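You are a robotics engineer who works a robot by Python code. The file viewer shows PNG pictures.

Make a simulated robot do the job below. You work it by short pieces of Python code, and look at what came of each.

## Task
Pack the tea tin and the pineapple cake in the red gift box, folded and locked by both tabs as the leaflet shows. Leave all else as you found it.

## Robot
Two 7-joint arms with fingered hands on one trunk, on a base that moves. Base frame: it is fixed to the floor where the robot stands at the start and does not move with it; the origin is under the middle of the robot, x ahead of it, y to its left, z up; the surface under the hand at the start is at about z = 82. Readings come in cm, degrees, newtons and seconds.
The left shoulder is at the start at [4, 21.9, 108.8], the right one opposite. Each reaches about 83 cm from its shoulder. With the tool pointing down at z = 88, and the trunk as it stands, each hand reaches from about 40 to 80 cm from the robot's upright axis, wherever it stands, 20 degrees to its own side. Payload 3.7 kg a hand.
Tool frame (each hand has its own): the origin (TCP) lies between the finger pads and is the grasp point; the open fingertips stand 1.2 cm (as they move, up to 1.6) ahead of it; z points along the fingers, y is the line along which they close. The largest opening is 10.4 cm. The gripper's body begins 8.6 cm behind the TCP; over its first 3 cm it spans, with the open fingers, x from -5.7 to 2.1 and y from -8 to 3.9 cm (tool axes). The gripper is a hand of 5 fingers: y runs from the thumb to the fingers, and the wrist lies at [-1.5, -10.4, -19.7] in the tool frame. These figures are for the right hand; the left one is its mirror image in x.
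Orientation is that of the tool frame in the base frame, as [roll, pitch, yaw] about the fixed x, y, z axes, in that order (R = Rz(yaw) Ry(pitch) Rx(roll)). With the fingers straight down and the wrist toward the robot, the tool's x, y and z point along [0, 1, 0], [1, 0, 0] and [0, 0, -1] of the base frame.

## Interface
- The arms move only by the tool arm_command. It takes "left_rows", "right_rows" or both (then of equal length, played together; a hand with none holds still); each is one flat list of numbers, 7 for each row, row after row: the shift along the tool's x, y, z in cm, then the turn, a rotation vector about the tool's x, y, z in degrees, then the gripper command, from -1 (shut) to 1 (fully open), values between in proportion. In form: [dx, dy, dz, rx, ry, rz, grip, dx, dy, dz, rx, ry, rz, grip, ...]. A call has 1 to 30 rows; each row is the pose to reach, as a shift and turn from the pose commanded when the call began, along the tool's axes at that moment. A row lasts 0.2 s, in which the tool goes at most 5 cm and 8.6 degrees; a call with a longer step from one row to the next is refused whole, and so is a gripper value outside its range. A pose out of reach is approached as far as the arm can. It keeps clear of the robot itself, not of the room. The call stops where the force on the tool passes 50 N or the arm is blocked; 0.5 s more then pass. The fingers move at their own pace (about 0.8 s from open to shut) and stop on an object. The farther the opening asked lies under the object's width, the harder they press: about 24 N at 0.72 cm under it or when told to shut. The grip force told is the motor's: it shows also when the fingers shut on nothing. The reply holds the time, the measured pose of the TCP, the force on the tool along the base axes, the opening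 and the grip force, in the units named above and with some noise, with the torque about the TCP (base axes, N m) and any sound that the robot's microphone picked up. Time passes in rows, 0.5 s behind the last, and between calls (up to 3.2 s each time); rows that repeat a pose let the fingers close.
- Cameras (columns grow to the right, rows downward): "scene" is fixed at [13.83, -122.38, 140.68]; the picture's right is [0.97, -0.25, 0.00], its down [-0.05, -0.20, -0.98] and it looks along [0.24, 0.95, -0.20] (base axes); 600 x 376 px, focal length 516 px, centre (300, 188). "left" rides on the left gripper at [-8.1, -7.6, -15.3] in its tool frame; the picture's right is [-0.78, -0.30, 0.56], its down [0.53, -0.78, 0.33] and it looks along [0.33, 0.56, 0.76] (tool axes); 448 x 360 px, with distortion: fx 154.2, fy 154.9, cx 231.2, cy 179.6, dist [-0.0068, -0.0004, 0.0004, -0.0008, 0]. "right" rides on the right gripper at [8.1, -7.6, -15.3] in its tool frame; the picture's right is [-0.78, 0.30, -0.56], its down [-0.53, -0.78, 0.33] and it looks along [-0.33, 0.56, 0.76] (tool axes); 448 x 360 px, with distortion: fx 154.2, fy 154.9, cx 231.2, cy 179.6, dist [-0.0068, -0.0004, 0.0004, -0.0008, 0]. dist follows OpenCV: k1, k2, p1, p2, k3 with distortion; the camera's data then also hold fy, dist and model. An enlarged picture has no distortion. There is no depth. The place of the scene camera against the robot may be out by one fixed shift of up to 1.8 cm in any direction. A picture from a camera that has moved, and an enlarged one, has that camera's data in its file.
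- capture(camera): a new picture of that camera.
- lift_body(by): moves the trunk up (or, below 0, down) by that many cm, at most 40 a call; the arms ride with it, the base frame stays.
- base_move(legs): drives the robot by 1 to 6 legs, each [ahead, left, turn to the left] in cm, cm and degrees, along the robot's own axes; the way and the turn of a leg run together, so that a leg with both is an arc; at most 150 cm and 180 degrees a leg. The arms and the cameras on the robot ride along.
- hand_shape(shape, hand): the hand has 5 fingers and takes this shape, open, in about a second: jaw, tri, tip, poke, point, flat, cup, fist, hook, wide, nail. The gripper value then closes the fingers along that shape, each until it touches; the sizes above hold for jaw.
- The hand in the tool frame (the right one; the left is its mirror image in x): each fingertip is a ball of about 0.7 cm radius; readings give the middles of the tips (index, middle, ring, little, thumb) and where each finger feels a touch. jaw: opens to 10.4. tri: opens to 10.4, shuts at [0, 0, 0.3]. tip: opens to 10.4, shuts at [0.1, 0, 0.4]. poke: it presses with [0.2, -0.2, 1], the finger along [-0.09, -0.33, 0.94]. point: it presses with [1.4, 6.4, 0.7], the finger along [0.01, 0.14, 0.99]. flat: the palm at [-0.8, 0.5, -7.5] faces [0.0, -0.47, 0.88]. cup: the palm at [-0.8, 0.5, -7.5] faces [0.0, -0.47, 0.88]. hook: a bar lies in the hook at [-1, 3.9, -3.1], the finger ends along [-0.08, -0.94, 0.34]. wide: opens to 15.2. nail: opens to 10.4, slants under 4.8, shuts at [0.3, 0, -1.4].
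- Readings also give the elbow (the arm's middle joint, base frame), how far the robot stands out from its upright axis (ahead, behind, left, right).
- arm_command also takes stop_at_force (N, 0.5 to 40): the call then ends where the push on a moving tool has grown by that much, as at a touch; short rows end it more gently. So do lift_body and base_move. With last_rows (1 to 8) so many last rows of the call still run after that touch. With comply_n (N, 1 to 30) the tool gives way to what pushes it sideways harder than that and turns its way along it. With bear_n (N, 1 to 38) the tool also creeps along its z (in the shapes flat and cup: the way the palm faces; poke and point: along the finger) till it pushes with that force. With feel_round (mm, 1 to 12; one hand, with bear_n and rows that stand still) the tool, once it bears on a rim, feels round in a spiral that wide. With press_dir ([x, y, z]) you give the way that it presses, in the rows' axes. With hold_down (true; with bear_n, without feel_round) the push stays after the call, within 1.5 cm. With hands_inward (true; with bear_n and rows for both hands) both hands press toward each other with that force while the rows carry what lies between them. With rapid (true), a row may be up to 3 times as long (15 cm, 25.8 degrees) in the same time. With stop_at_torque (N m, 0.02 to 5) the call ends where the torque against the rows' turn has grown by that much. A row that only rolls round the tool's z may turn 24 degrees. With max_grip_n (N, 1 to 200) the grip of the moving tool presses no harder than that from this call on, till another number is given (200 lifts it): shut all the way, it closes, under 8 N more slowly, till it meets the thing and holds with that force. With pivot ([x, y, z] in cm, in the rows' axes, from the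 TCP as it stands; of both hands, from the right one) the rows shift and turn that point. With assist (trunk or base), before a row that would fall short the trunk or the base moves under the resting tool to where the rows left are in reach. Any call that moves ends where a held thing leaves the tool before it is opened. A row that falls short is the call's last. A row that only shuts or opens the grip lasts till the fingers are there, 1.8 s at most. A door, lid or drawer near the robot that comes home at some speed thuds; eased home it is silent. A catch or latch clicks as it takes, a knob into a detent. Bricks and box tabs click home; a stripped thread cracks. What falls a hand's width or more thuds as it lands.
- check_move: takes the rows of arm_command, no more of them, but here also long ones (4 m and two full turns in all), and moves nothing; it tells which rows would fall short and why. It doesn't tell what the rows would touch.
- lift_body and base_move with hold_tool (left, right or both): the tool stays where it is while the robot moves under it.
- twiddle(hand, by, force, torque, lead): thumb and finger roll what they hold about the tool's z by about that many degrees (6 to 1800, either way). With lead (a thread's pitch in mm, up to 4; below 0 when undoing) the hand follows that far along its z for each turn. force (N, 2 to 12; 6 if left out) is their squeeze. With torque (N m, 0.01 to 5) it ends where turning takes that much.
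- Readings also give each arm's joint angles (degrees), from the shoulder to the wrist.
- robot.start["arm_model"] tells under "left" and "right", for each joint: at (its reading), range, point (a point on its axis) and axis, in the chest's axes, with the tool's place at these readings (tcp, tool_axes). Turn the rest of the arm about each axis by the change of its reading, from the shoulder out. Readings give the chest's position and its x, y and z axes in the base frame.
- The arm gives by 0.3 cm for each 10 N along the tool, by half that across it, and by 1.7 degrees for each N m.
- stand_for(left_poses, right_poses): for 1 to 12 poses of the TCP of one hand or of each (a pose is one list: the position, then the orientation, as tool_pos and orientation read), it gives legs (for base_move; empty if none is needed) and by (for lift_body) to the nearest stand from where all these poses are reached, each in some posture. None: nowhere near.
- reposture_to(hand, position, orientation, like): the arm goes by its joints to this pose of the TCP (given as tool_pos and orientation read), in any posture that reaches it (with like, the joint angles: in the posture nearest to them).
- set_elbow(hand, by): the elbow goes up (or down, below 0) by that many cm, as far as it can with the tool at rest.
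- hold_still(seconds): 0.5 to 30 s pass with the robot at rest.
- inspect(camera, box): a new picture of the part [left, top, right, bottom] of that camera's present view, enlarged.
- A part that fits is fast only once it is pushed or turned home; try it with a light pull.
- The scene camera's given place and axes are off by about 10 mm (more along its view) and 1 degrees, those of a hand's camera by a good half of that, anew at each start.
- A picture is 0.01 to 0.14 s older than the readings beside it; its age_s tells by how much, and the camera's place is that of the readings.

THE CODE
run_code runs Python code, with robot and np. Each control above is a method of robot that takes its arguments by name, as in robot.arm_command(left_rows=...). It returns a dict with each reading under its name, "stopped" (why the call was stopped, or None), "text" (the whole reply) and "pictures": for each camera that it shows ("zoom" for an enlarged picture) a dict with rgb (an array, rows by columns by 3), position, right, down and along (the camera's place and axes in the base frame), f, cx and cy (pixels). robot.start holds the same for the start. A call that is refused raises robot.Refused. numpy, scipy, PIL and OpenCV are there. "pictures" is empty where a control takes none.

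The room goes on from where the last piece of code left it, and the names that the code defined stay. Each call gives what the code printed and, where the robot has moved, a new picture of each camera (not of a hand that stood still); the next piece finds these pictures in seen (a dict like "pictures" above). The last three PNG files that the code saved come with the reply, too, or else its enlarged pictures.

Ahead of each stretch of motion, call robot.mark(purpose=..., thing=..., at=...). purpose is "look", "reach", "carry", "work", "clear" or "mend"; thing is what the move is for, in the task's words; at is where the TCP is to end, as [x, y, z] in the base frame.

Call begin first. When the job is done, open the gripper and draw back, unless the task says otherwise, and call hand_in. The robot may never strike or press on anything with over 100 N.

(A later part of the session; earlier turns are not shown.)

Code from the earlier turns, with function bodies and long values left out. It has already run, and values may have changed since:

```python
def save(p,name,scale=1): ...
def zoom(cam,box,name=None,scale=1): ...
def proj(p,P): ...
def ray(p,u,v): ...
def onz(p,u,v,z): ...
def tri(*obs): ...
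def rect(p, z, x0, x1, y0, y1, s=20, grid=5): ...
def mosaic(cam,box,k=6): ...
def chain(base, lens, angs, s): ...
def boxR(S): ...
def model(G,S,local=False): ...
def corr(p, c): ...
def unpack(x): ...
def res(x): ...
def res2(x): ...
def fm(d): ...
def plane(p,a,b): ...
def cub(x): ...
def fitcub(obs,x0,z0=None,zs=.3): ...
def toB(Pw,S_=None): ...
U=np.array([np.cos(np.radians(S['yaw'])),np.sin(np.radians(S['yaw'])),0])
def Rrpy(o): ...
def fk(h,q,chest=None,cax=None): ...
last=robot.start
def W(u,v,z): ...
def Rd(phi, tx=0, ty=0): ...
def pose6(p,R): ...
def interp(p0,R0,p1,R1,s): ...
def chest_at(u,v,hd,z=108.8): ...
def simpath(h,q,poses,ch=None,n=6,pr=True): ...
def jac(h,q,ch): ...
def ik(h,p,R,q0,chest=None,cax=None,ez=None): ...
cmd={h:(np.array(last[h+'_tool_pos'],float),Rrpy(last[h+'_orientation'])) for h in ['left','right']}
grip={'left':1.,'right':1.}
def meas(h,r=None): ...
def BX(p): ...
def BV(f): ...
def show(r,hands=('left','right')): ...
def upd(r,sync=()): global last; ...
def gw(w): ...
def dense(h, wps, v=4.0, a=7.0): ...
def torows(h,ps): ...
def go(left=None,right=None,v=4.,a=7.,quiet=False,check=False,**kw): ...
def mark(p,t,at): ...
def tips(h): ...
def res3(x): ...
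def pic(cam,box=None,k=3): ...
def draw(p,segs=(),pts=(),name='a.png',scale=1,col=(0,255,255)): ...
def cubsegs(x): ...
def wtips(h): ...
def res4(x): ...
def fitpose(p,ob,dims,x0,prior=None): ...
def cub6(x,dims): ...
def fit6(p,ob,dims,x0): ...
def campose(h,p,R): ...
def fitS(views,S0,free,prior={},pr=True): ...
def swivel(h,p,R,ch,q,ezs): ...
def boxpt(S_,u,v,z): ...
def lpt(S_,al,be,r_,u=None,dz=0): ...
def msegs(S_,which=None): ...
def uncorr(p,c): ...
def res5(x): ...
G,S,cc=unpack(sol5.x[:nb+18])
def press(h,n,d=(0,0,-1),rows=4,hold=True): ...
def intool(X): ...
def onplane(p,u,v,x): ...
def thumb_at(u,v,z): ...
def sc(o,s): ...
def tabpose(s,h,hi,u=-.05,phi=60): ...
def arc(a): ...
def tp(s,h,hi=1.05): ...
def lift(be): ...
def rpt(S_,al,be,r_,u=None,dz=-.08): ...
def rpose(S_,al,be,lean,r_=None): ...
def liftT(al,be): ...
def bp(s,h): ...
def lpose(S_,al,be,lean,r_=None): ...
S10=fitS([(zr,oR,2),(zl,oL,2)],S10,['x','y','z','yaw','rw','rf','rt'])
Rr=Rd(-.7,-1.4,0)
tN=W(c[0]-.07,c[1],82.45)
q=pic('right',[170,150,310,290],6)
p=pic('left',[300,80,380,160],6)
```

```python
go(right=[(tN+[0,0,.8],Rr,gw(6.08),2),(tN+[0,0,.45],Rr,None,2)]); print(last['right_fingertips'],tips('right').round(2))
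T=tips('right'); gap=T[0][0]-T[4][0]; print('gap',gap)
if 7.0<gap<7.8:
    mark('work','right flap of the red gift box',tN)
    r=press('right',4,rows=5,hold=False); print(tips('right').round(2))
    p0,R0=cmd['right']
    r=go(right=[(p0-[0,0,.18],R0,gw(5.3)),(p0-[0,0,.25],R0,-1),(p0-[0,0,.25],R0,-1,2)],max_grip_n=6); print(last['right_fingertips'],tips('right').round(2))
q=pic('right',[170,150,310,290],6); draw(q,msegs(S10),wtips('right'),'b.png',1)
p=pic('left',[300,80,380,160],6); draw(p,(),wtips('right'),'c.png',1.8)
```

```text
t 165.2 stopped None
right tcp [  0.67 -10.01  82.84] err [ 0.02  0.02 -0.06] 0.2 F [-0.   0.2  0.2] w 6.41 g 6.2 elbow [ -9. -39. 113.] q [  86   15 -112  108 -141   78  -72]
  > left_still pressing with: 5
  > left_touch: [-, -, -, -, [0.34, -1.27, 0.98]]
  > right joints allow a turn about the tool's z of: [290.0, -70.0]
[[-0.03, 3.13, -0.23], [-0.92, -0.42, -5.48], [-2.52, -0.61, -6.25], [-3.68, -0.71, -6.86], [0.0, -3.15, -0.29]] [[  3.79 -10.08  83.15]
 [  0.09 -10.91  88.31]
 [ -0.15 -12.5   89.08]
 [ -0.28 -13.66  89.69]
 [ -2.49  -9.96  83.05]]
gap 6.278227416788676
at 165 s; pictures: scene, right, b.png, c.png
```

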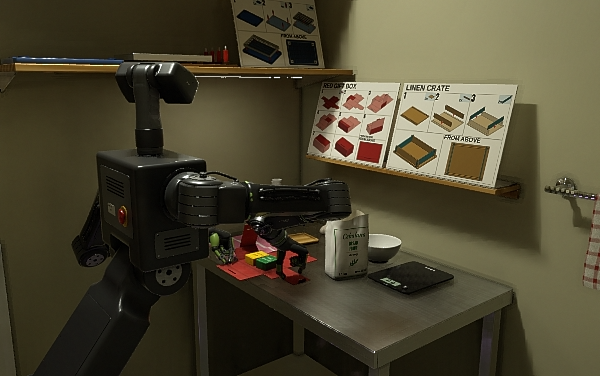

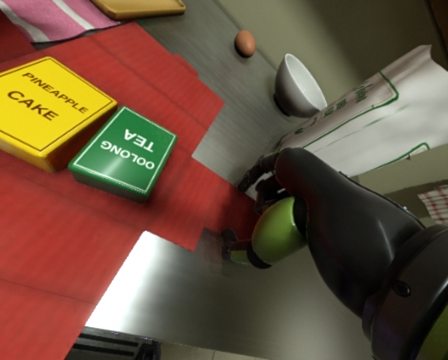

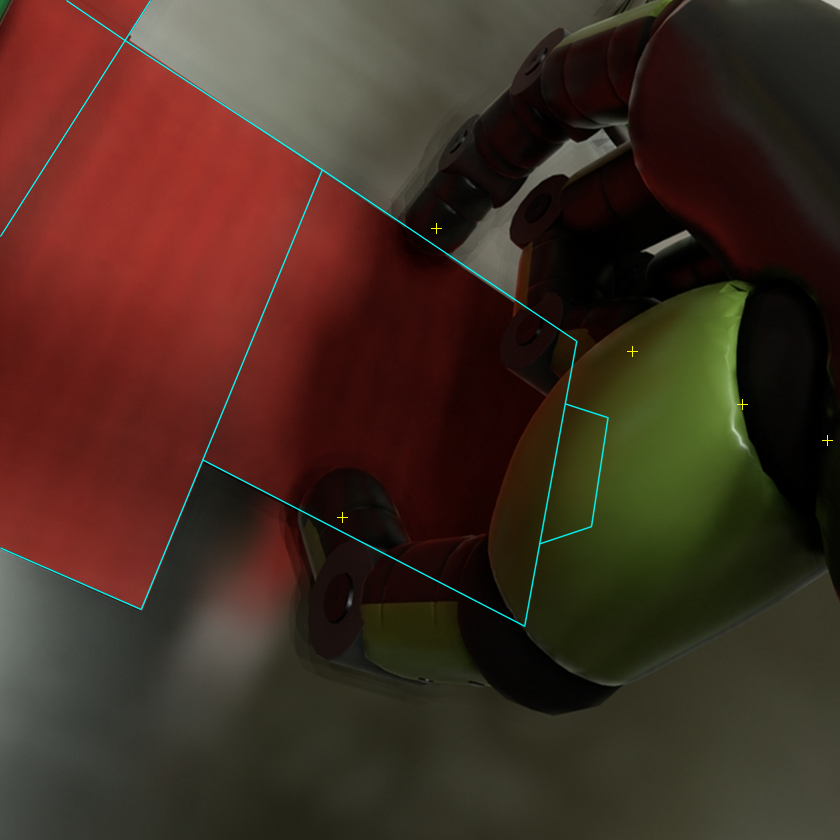

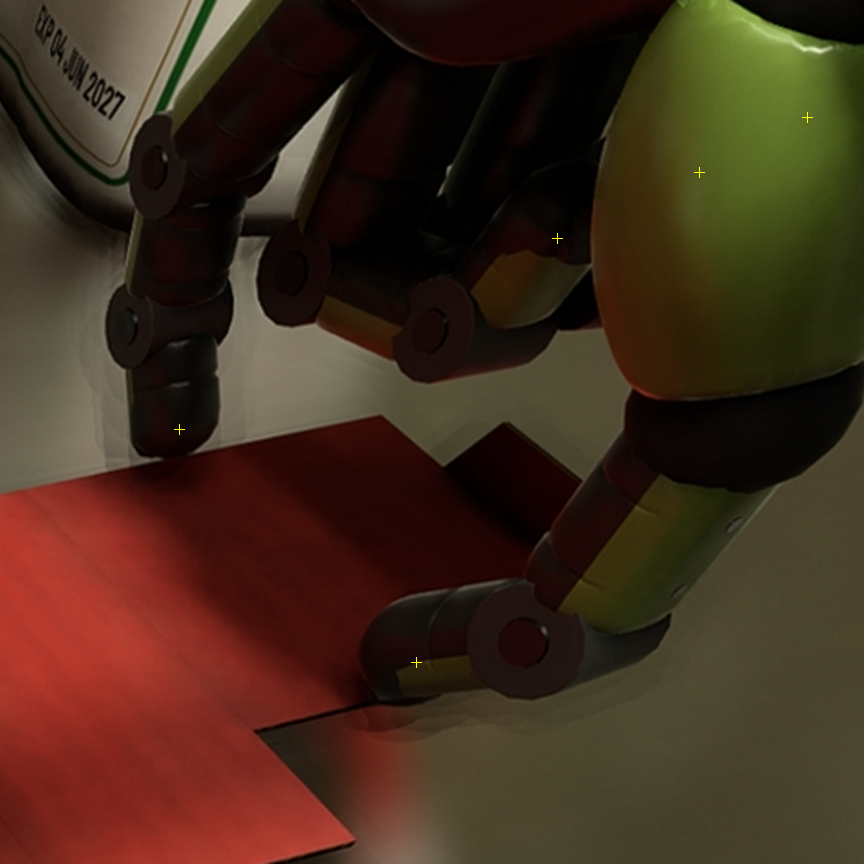

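```python
mark('mend','right flap of the red gift box',tN)
go(right=[(tN+[0,0,.55],Rr,gw(6.5),1),(tN+[0,0,.55],Rr,None,2)]); print(last['right_fingertips'],tips('right').round(2))
T=tips('right'); gap=T[0][0]-T[4][0]; print('gap',gap)
if 7.0<gap<8.4:
    mark('work','right flap of the red gift box',tN)
    r=press('right',5,rows=4,hold=False); print(last['right_fingertips'],tips('right').round(2))
    p0,R0=cmd['right']
    r=go(right=[(p0-[0,0,.2],R0,gw(5.7)),(p0-[0,0,.3],R0,-1),(p0-[0,0,.3],R0,-1,2)],max_grip_n=8); print(last['right_fingertips'],tips('right').round(2))
q=pic('right',[170,150,310,290],6); draw(q,msegs(S10),wtips('right'),'b.png',1)
p=pic('left',[300,80,380,160],6); draw(p,(),wtips('right'),'c.png',1.8)
```

```text
t 166.3 stopped None
right tcp [  0.66 -10.12  83.03] err [ 0.02 -0.1   0.03] 0.2 F [ 0.4 -1.1 -0.1] w 6.51 g 0.0 elbow [ -9. -39. 113.] q [  86   15 -112  108 -141   78  -72]
  > left_mean force: [-1.97, -0.09, 5.4]
  > left_still pressing with: 5
  > left_touch: [-, -, -, -, [0.38, -1.17, 0.97]]
  > right_mean force: [0.21, 0.12, 0.44]
  > right joints allow a turn about the tool's z of: [290.0, -70.0]
[[0.01, 4.01, -0.16], [-0.85, -0.36, -4.68], [-2.51, -0.65, -5.57], [-3.6, -0.78, -6.17], [0.01, -4.06, -0.2]] [[  4.66 -10.17  83.29]
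 [  0.16 -10.96  87.7 ]
 [ -0.18 -12.61  88.59]
 [ -0.34 -13.7   89.18]
 [ -3.41 -10.05  83.12]]
gap 8.067341883619246
t 167.4 stopped None
right tcp [  0.79 -10.08  82.8 ] err [0. 0. 0.] 0.0 F [-1.5 -0.2  4.8] w 6.51 g 0.2 elbow [ -9. -39. 113.] q [  86   15 -112  108 -141   78  -72]
  > left_mean force: [-1.64, -0.06, 5.24]
  > left_still pressing with: 5
  > left_touch: [-, -, -, -, [0.18, -1.1, 0.95]]
  > right_mean force: [-0.56, -0.19, 3.5]
  > right_touch: [-, -, -, -, [-0.53, -4.19, 0.7]]
  > right joints allow a turn about the tool's z of: [290.0, -70.0]
[[0.01, 4.01, -0.16], [-0.85, -0.36, -4.68], [-2.51, -0.65, -5.57], [-3.6, -0.78, -6.17], [0.01, -4.06, -0.2]] [[  4.8  -10.14  83.04]
 [  0.33 -10.93  87.47]
 [ -0.   -12.58  88.36]
 [ -0.16 -13.67  88.95]
 [ -3.27 -10.01  82.92]]
t 169.2 stopped stopped in row 4 (right hand): the held thing left the tool; the commanded pose is now the measured one
right tcp [  0.55 -10.11  82.4 ] err [0. 0. 0.] 0.0 F [-0.7  0.1 -0.8] w 5.59 g 7.8 elbow [ -9. -39. 113.] q [  85   15 -113  108 -142   78  -71]
  > left_mean force: [-0.84, -0.29, 4.99]
  > left_still pressing with: 5
  > left_touch: [[0.27, 0.24, 0.8], -, -, -, [0.25, -1.09, 0.91]]
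  > right_mean force: [-0.97, -0.61, 1.83]
  > right_touch: [-, -, -, -, [-0.37, -2.52, 0.02]]
  > right joints allow a turn about the tool's z of: [290.0, -70.0]
  > stopped in row 4 (right hand): the held thing left the tool; the commanded pose is now the measured one
[[0.09, 2.66, -0.74], [-0.84, -0.24, -5.91], [-2.5, -0.55, -6.53], [-3.73, -0.5, -7.0], [0.11, -2.92, -0.8]] [[  3.19 -10.06  83.21]
 [  0.15 -10.94  88.3 ]
 [ -0.2  -12.6   88.91]
 [ -0.18 -13.83  89.38]
 [ -2.38  -9.96  83.12]]
at 172 s; pictures: scene, right, b.png, c.png
```

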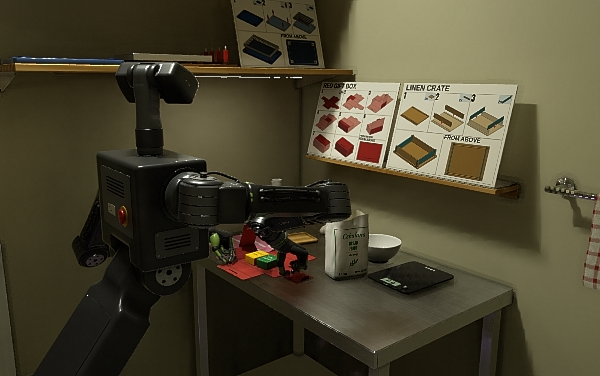

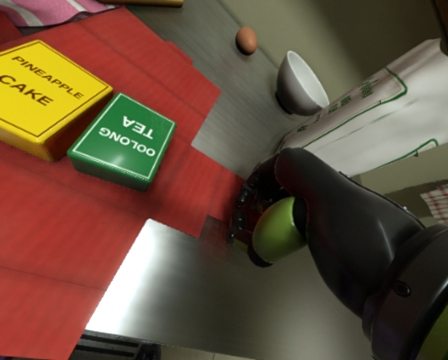

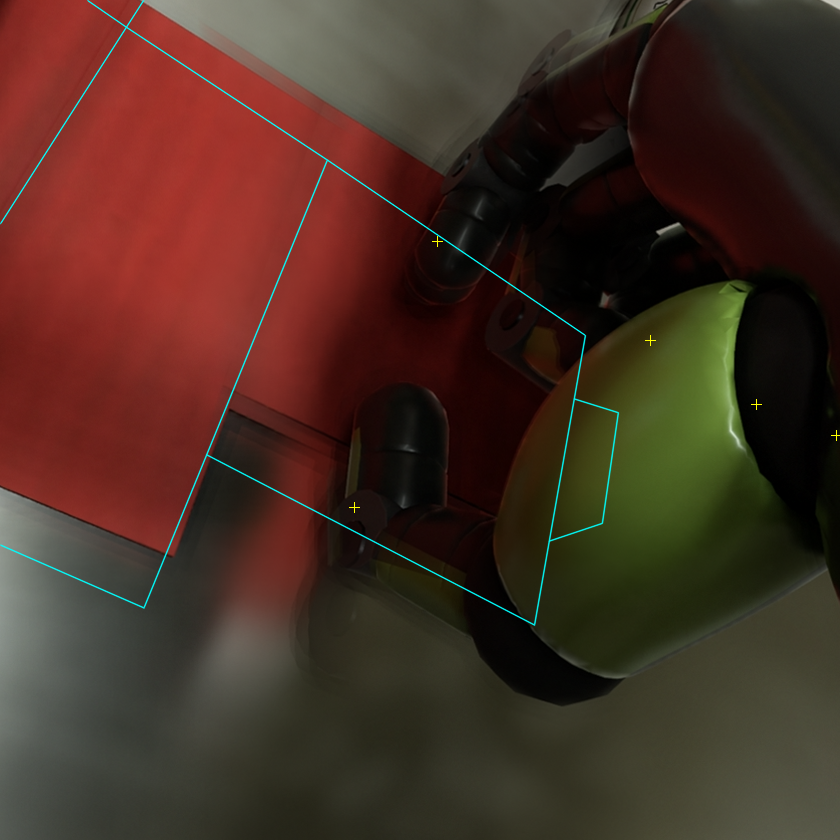

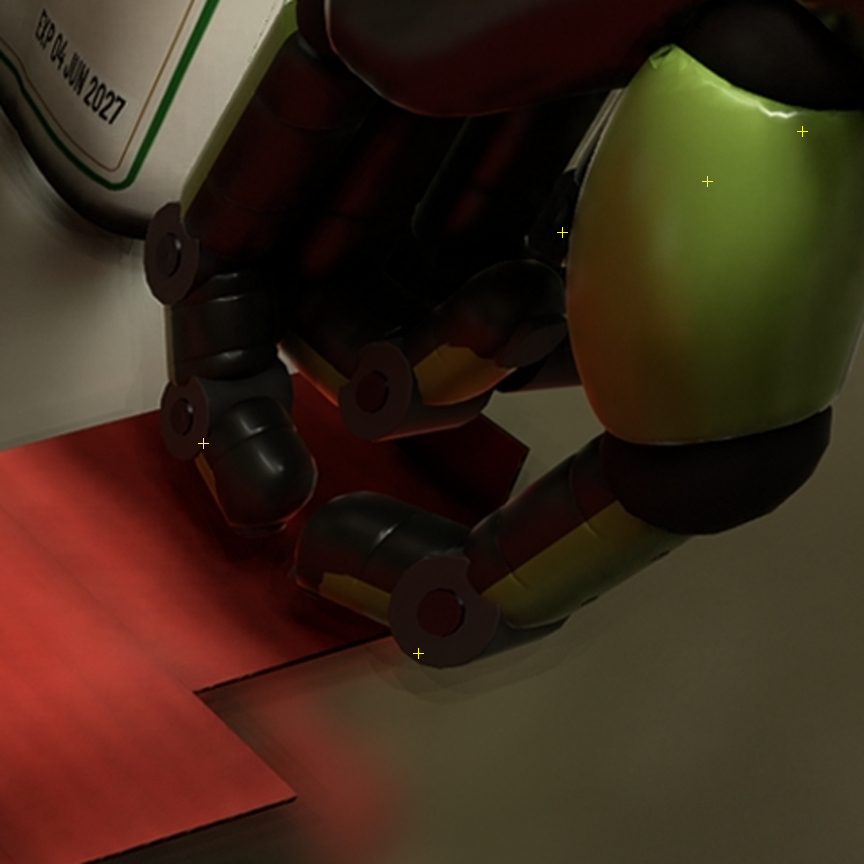

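```python
cmd['right']=meas('right'); grip['right']=-1
mark('mend','right flap of the red gift box',tN)
go(right=[(tN+[0,0,1.2],Rr,gw(5),1),(tN+U*1.0+[0,0,1.9],Rr,gw(8.5),2),(tN+U*1.0+[0,0,1.9],Rr,gw(8.5),1)])
pr=pic('right',[100,60,380,300],3); pl=pic('left',[150,60,448,300],3)
draw(pr,msegs(S10),name='a.png'); draw(pl,msegs(S10),name='b.png')
```

```text
t 172.9 stopped None
right tcp [ 1.79 -9.97 84.27] err [ 0.15  0.05 -0.08] 0.1 F [0.1 0.2 0.3] w 8.41 g 0.0 elbow [ -9. -39. 114.] q [  87   15 -111  107 -139   78  -74]
  > left_still pressing with: 5
  > left_touch: [[0.15, 0.19, 0.83], -, -, -, [0.25, -0.99, 0.94]]
  > right joints allow a turn about the tool's z of: [290.0, -60.0]
at 173 s; pictures: scene, right, a.png, b.png
```

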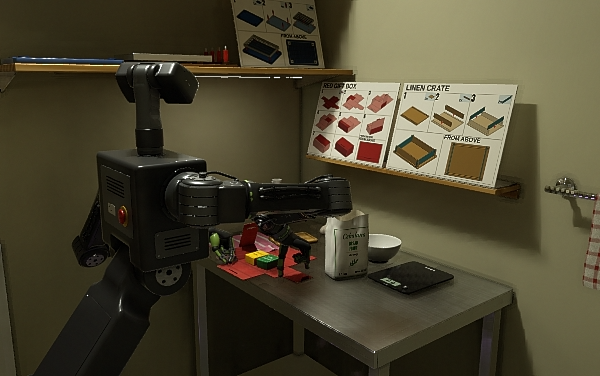

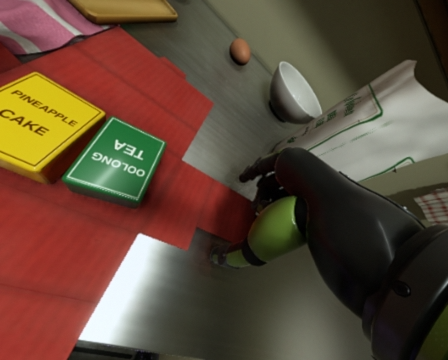

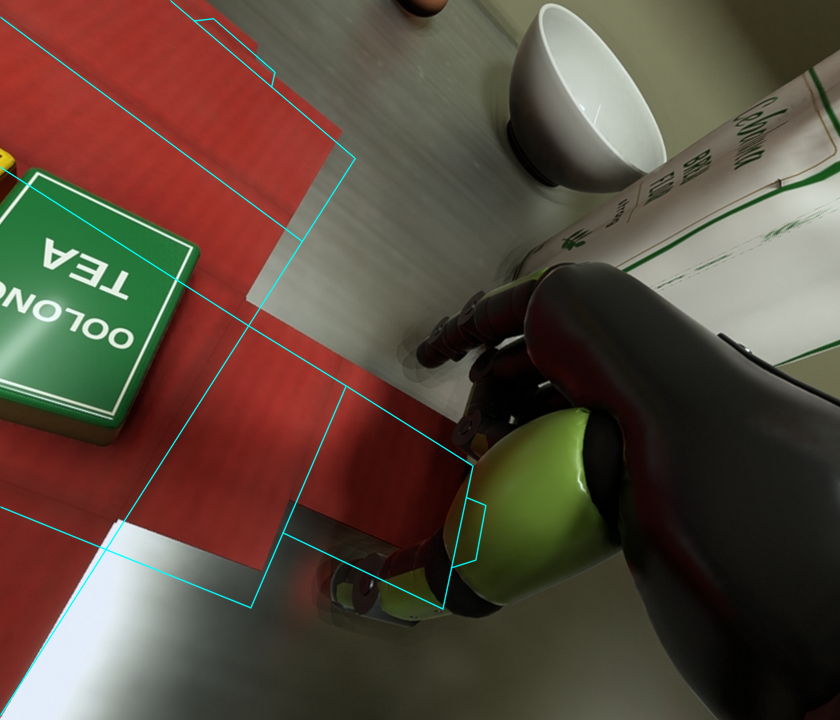

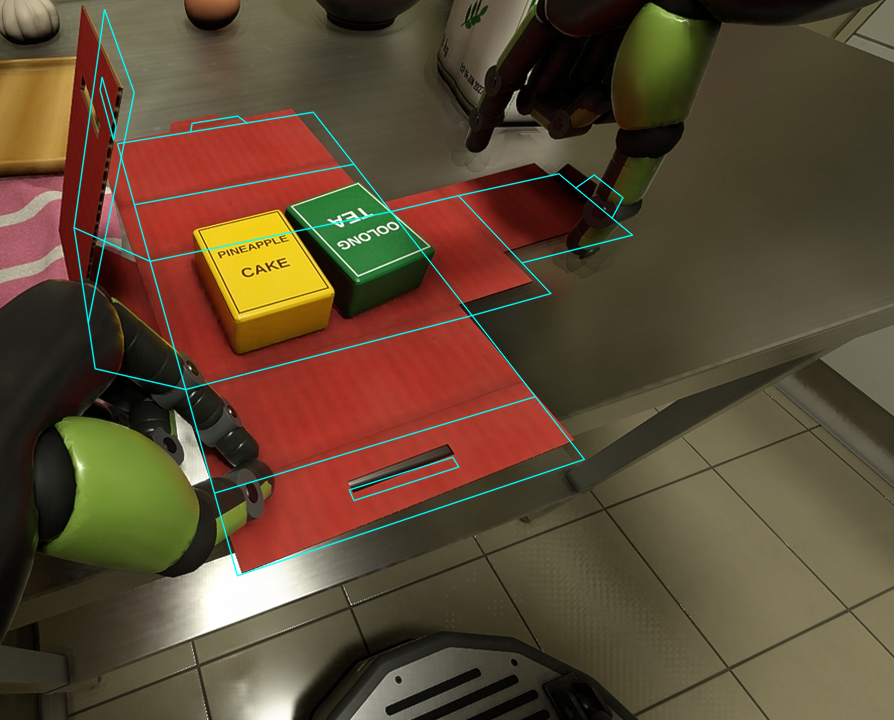

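```python
S11=fitS([(pr,{'FBR':(247,298),'FFR':(118,520),'RWF':(262,571),'RWN':(290,499),'LidR':(341,131)},1),(pl,{'FFR':(461,304),'RWF':(533,282),'RWN':(507,249),'RFB':(535,164),'LipR':(572,440),'LipL':(241,571),'LidR':(293,109),'LFB':(83,6)},1.5)],S10,['x','y','yaw','lf'])
zr=pic('right',[130,140,290,280],6); draw(zr,msegs(S11),wtips('right'),name='a.png')
zl=pic('right',[60,0,220,100],6); draw(zl,msegs(S11),name='b.png')
zs=pic('scene',[255,225,335,295],6); draw(zs,(),name='c.png',scale=2)
P_=model(G,S11); print({k:BX(P_[k]).round(2).tolist() for k in ('RWN','RWB','RFF','RFB','LidL','LidR')})
```

```text
x=40.92 y=36.83 yaw=25.74 lf=68.16 | centre [ 0.14  5.35 82.2 ] turn 2.3 rms 1.5 max 3.5
{'RWN': [-1.37, -7.08, 82.35], 'RWB': [5.09, -6.82, 82.36], 'RFF': [-1.07, -14.66, 82.45], 'RFB': [5.39, -14.41, 82.46], 'LidL': [17.1, 13.63, 82.23], 'LidR': [17.7, -1.57, 82.22]}
at 173 s; pictures: a.png, b.png, c.png
```

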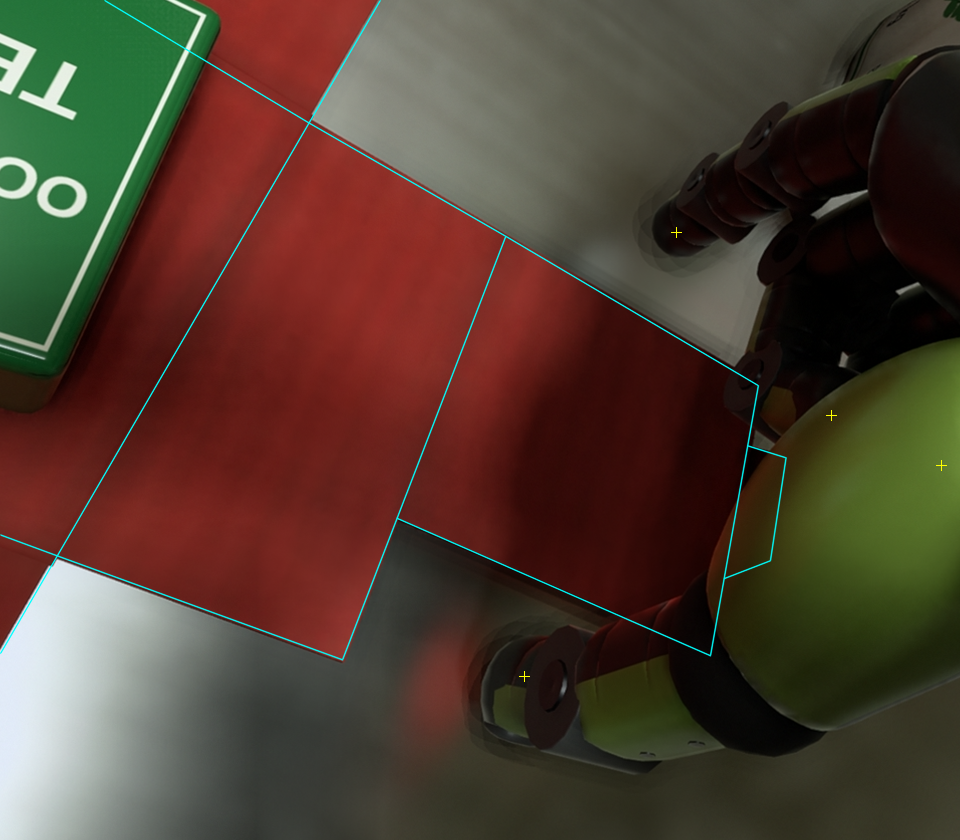

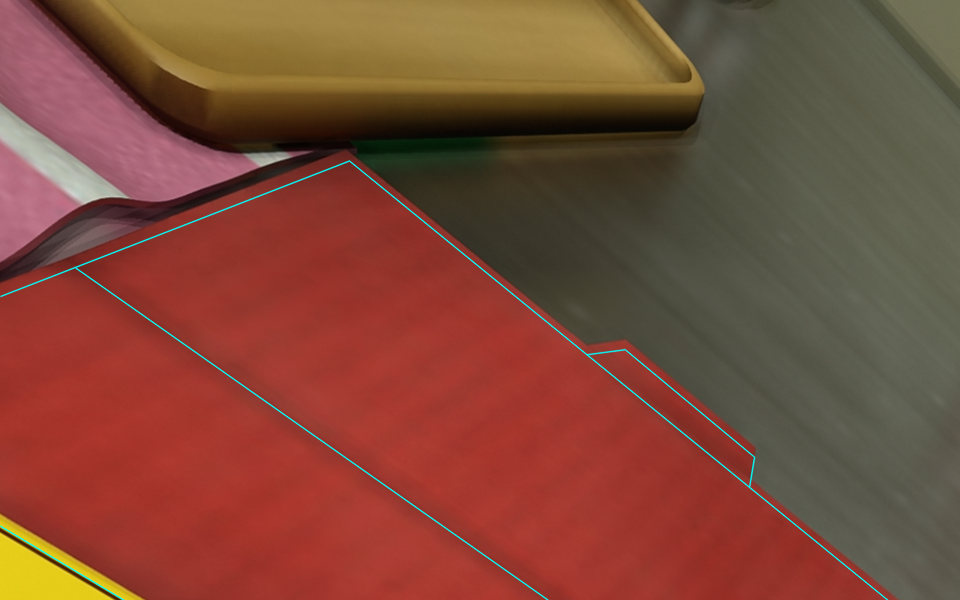

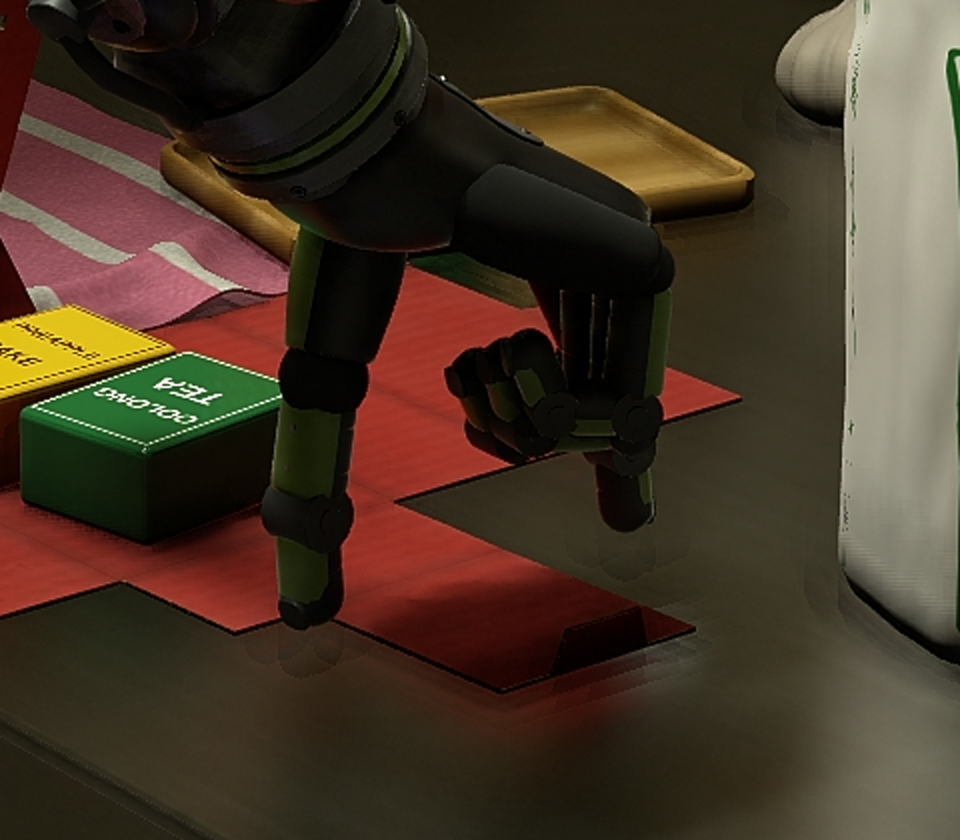

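```python
S11=fitS([(zr,{'FBR':(312,119),'FFR':(56,560),'RWF':(342,662),'RWN':(398,519)},1.5),(pr,{'LidR':(341,131)},2),(pl,{'FFR':(461,304),'RWF':(533,282),'RWN':(507,249),'RFB':(535,164),'LipR':(572,440),'LipL':(241,571),'LidR':(293,109),'LFB':(83,6)},2)],S11,['x','y','yaw','lf'])
rR=3.0; c=BX(rpt(S11,0,0,rR)); print(c)
Rr=Rd(S11['yaw']-23.48,-.7,0); tN=W(c[0]-.03,c[1],82.45)
mark('reach','right flap of the red gift box',tN)
go(right=[(tN+[0,0,1.5],Rr,gw(6.03),1),(tN+[0,0,1.0],Rr,None,1),(tN+[0,0,.85],Rr,None,2)],max_grip_n=6); print(last['right_fingertips'],tips('right').round(2))
q=pic('right',[170,150,310,290],6); draw(q,msegs(S11),wtips('right'),'b.png',1)
p=pic('left',[295,75,375,155],6); draw(p,msegs(S11),wtips('right'),'c.png',1.8)
```

```text
x=40.93 y=36.83 yaw=25.62 lf=68.07 | centre [ 0.15  5.34 82.2 ] turn 2.1 rms 1.1 max 3.3
[ 1.9523257  -9.96034007 82.11148114]
t 174.2 stopped None
right tcp [ 2.13 -9.93 83.38] err [0.2  0.03 0.08] 0.3 F [ 1.1  0.1 -0.4] w 6.3 g 6.4 elbow [ -9. -39. 114.] q [  87   16 -112  106 -139   74  -76]
  > left_still pressing with: 5
  > left_touch: [[0.23, 0.19, 0.79], -, -, -, [0.17, -1.0, 0.91]]
  > right joints allow a turn about the tool's z of: [290.0, -60.0]
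[[0.06, 3.18, -0.22], [-0.97, -0.36, -5.2], [-2.51, -0.88, -5.83], [-3.62, -0.74, -6.56], [0.03, -3.08, -0.41]] [[  5.3   -9.76  83.63]
 [  1.75 -10.91  88.58]
 [  1.28 -12.47  89.2 ]
 [  1.45 -13.58  89.93]
 [ -0.96 -10.    83.76]]
at 174 s; pictures: scene, right, b.png, c.png
```

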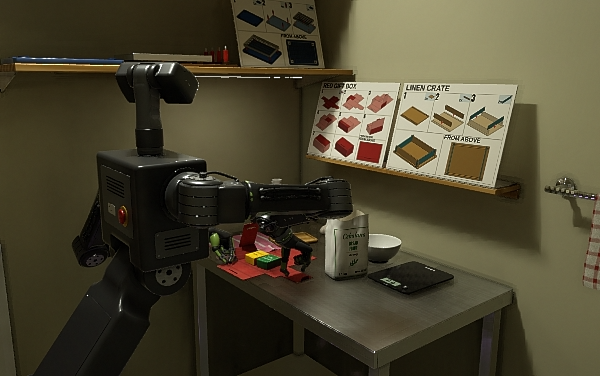

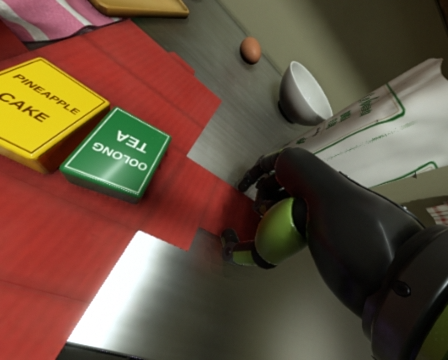

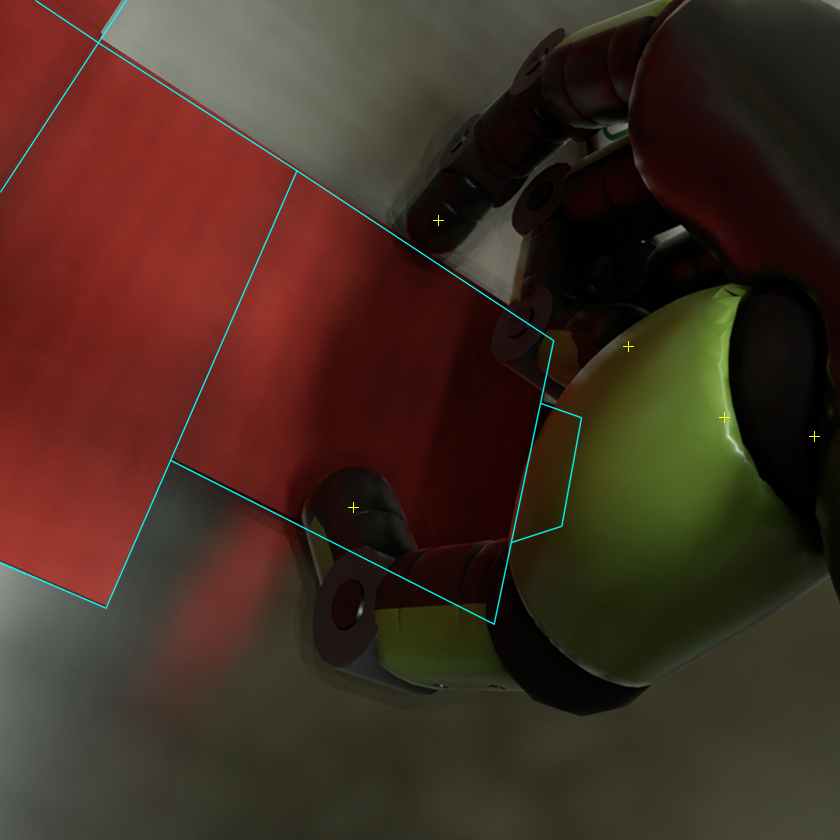

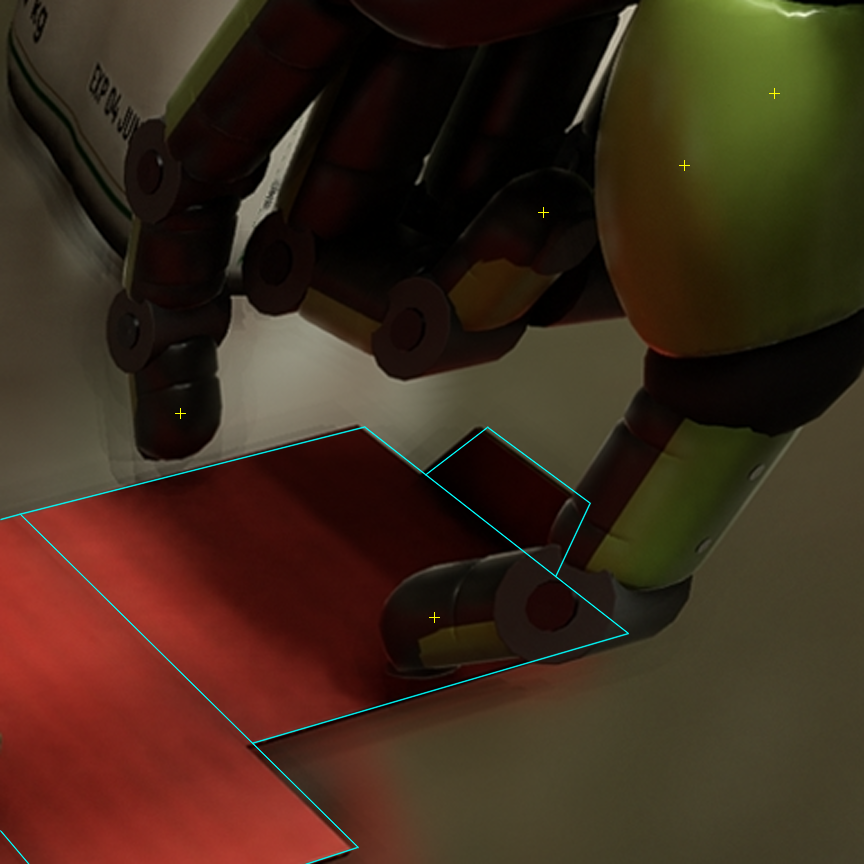

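```python
cmd['right']=meas('right')
go(right=[(tN+[0,0,.7],Rr,None,1),(tN+[0,0,.7],Rr,None,2)],max_grip_n=1.5); print(last['right_fingertips'],tips('right').round(2))
q=pic('right',[170,150,310,290],6); draw(q,msegs(S11),wtips('right'),'b.png',1)
p=pic('left',[295,75,375,155],6); draw(p,msegs(S11),wtips('right'),'c.png',1.8)
```

```text
t 175.3 stopped None
right tcp [ 1.72 -9.99 83.14] err [-0.21 -0.03 -0.01] 0.5 F [0.4 0.  0.4] w 6.1 g 0.1 elbow [ -9. -39. 114.] q [  86   16 -112  106 -140   74  -76]
  > left_mean force: [-0.22, -0.35, 5.03]
  > left_still pressing with: 5
  > left_touch: [[0.11, 0.15, 0.81], -, -, -, [0.26, -0.98, 0.97]]
  > right_mean force: [-0.16, 0.04, -0.4]
  > right joints allow a turn about the tool's z of: [290.0, -60.0]
[[0.01, 3.73, -0.46], [-0.9, -0.4, -4.74], [-2.58, -0.6, -5.6], [-3.66, -0.78, -6.28], [0.07, -3.73, -0.42]] [[  5.44  -9.82  83.66]
 [  1.28 -10.88  87.88]
 [  1.14 -12.56  88.75]
 [  0.99 -13.64  89.43]
 [ -2.02 -10.08  83.5 ]]
at 175 s; pictures: scene, b.png, c.png
```

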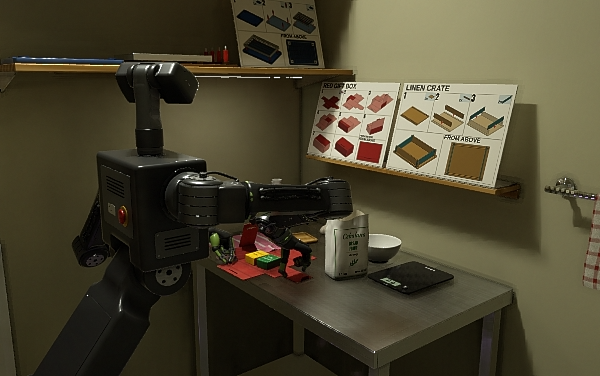

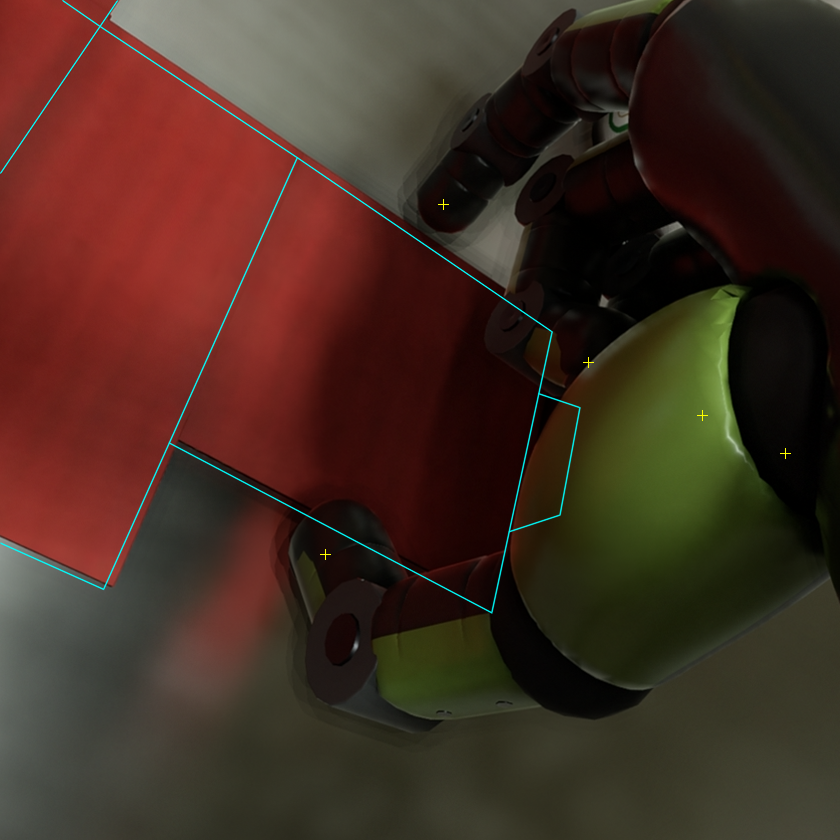

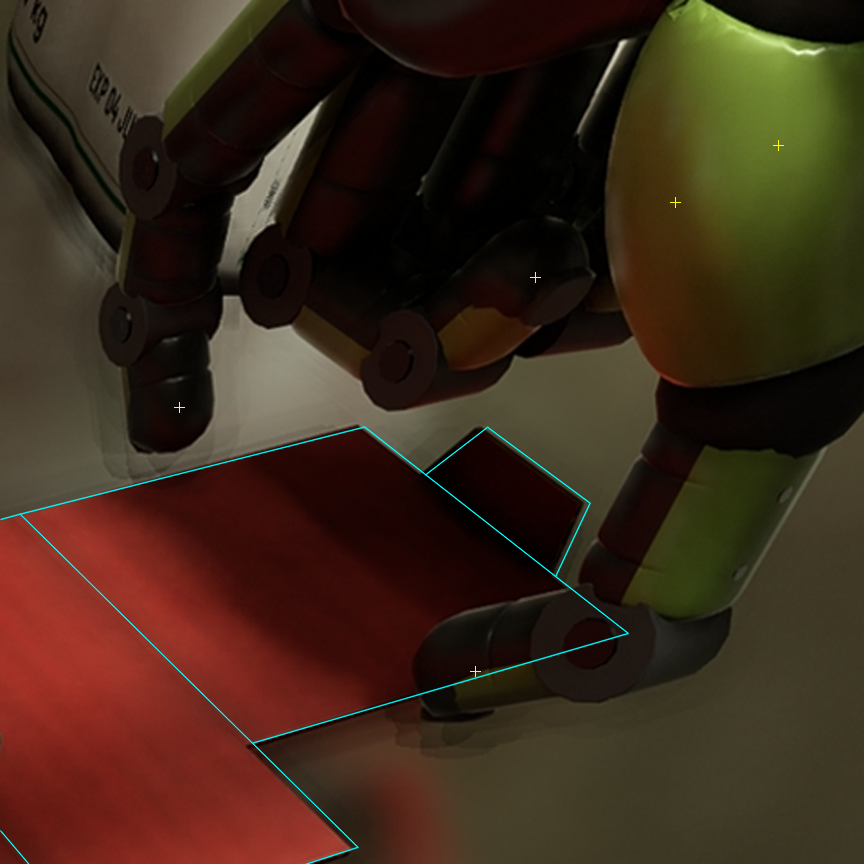

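```python
Rr=Rd(S11['yaw']-23.48,0.0,0)
mark('work','right flap of the red gift box',tN)
go(right=[(tN+U*.22+[0,0,.45],Rr,None,1),(tN+U*.22+[0,0,.25],Rr,None,1)],quiet=True)
r=press('right',7,rows=4,hold=False); print(last['right_fingertips'],tips('right').round(2))
q=pic('right',[170,150,310,290],6); draw(q,msegs(S11),wtips('right'),'b.png',1)
p=pic('left',[295,75,375,155],6); draw(p,(),wtips('right'),'c.png',1.8)
```

```text
t 177.4 stopped None
right tcp [ 2.03 -9.99 82.37] err [0. 0. 0.] 0.0 F [ 0.1 -0.6  5.4] w 6.02 g 0.1 elbow [-10. -39. 113.] q [  86   16 -112  105 -140   73  -77]
  > left_mean force: [0.4, -0.18, 4.62]
  > left_still pressing with: 5
  > left_touch: [[0.26, 0.18, 0.8], -, -, -, [0.15, -0.88, 0.94]]
  > right_mean force: [-0.3, -0.32, 4.91]
  > right_touch: [[0.3, 3.65, 0.43], -, -, -, [-0.42, -3.72, 0.35]]
  > right joints allow a turn about the tool's z of: [290.0, -60.0]
[[0.02, 3.67, -0.47], [-0.9, -0.4, -4.74], [-2.46, -0.68, -5.49], [-3.66, -0.78, -6.28], [0.01, -3.78, -0.58]] [[  5.7   -9.81  82.85]
 [  1.66 -10.9   87.11]
 [  1.45 -12.47  87.86]
 [  1.4  -13.67  88.66]
 [ -1.74 -10.14  82.94]]
at 177 s; pictures: scene, right, b.png, c.png
```

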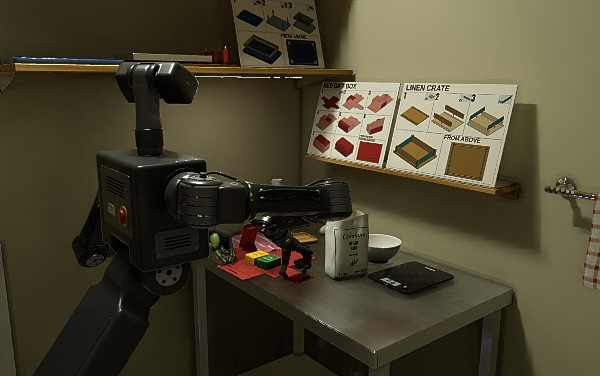

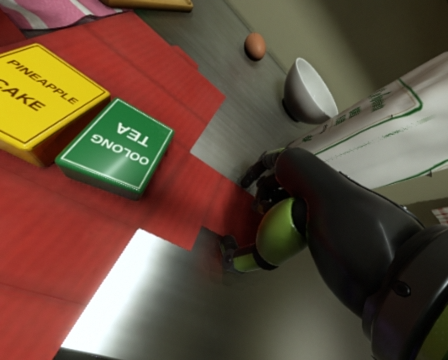

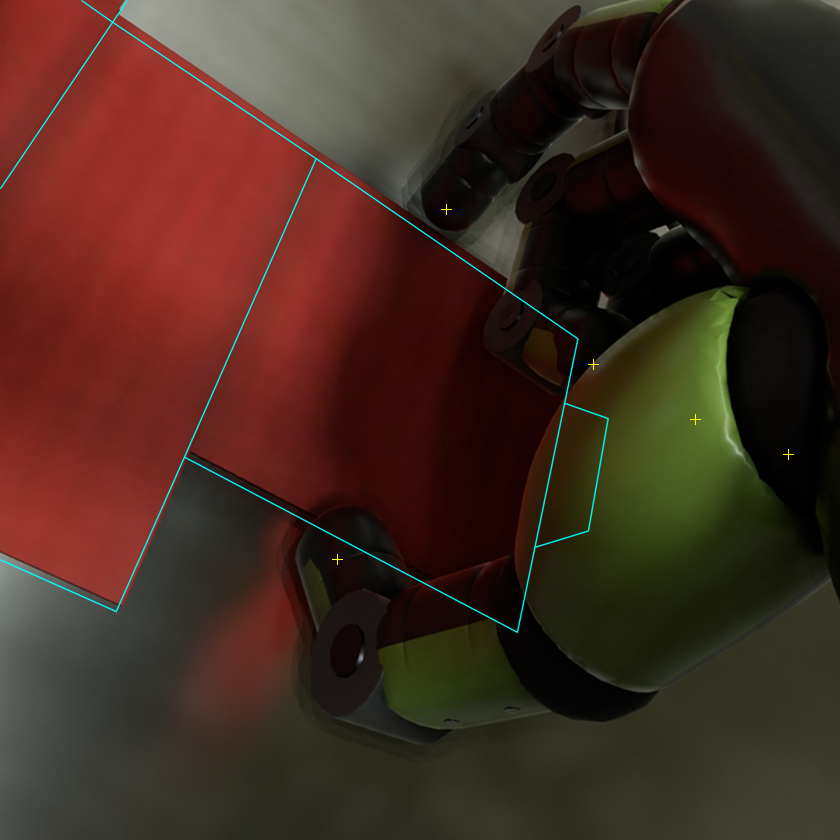

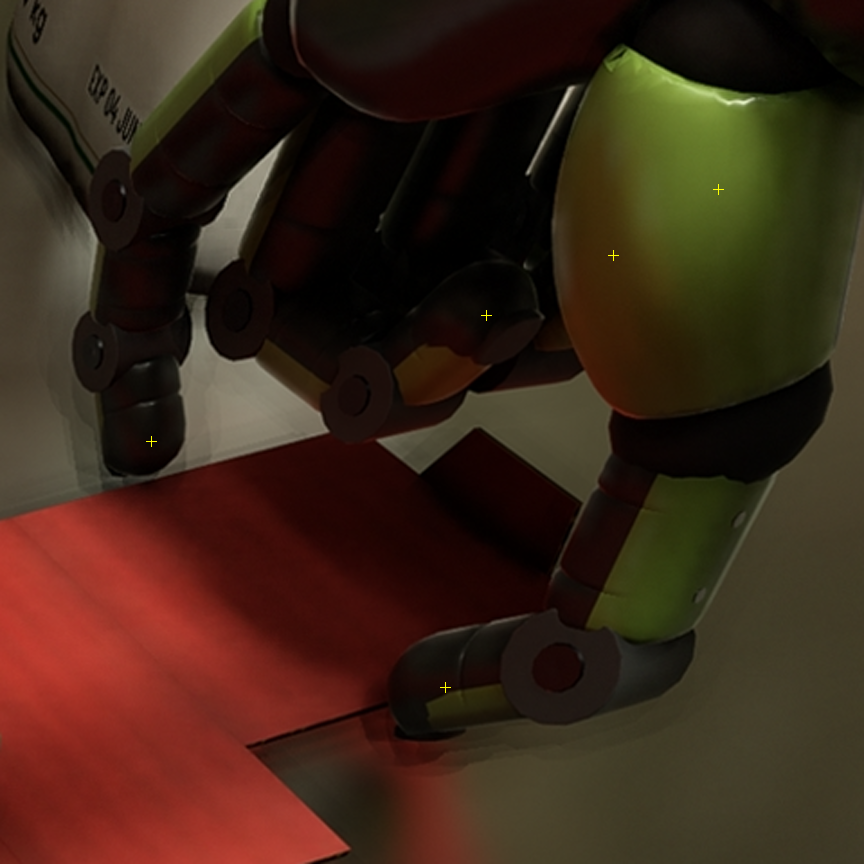

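```python
p0,R0=cmd['right']
r=go(right=[(p0-[0,0,.2],R0,gw(5.3)),(p0-[0,0,.28],R0,-1),(p0-[0,0,.28],R0,-1,1)],max_grip_n=5); print(last['right_fingertips'],tips('right').round(2))
q=pic('right',[170,150,310,290],6); draw(q,msegs(S11),wtips('right'),'b.png',1)
p=pic('left',[295,75,375,155],6); draw(p,(),wtips('right'),'c.png',1.8)
```

```text
t 178.6 stopped None
right tcp [  2.05 -10.02  82.17] err [ 0.02 -0.03  0.08] 0.2 F [-0.6 -0.5  5.5] w 5.67 g 5.0 elbow [ -9. -39. 113.] q [  85   16 -112  105 -140   73  -77]
  > left_still pressing with: 5
  > left_touch: [[0.27, 0.23, 0.74], -, -, -, [0.2, -0.87, 0.88]]
  > right_touch: [[-0.13, 3.22, 0.01], -, -, -, [-0.41, -3.33, 0.05]]
  > right joints allow a turn about the tool's z of: [290.0, -60.0]
[[0.0, 3.22, -0.75], [-0.87, -0.44, -5.56], [-2.47, -0.71, -6.15], [-3.61, -0.65, -6.78], [0.02, -3.57, -0.92]] [[  5.27  -9.88  82.94]
 [  1.62 -10.91  87.73]
 [  1.42 -12.52  88.32]
 [  1.52 -13.66  88.95]
 [ -1.52 -10.15  83.07]]
at 179 s; pictures: scene, right, b.png, c.png
```

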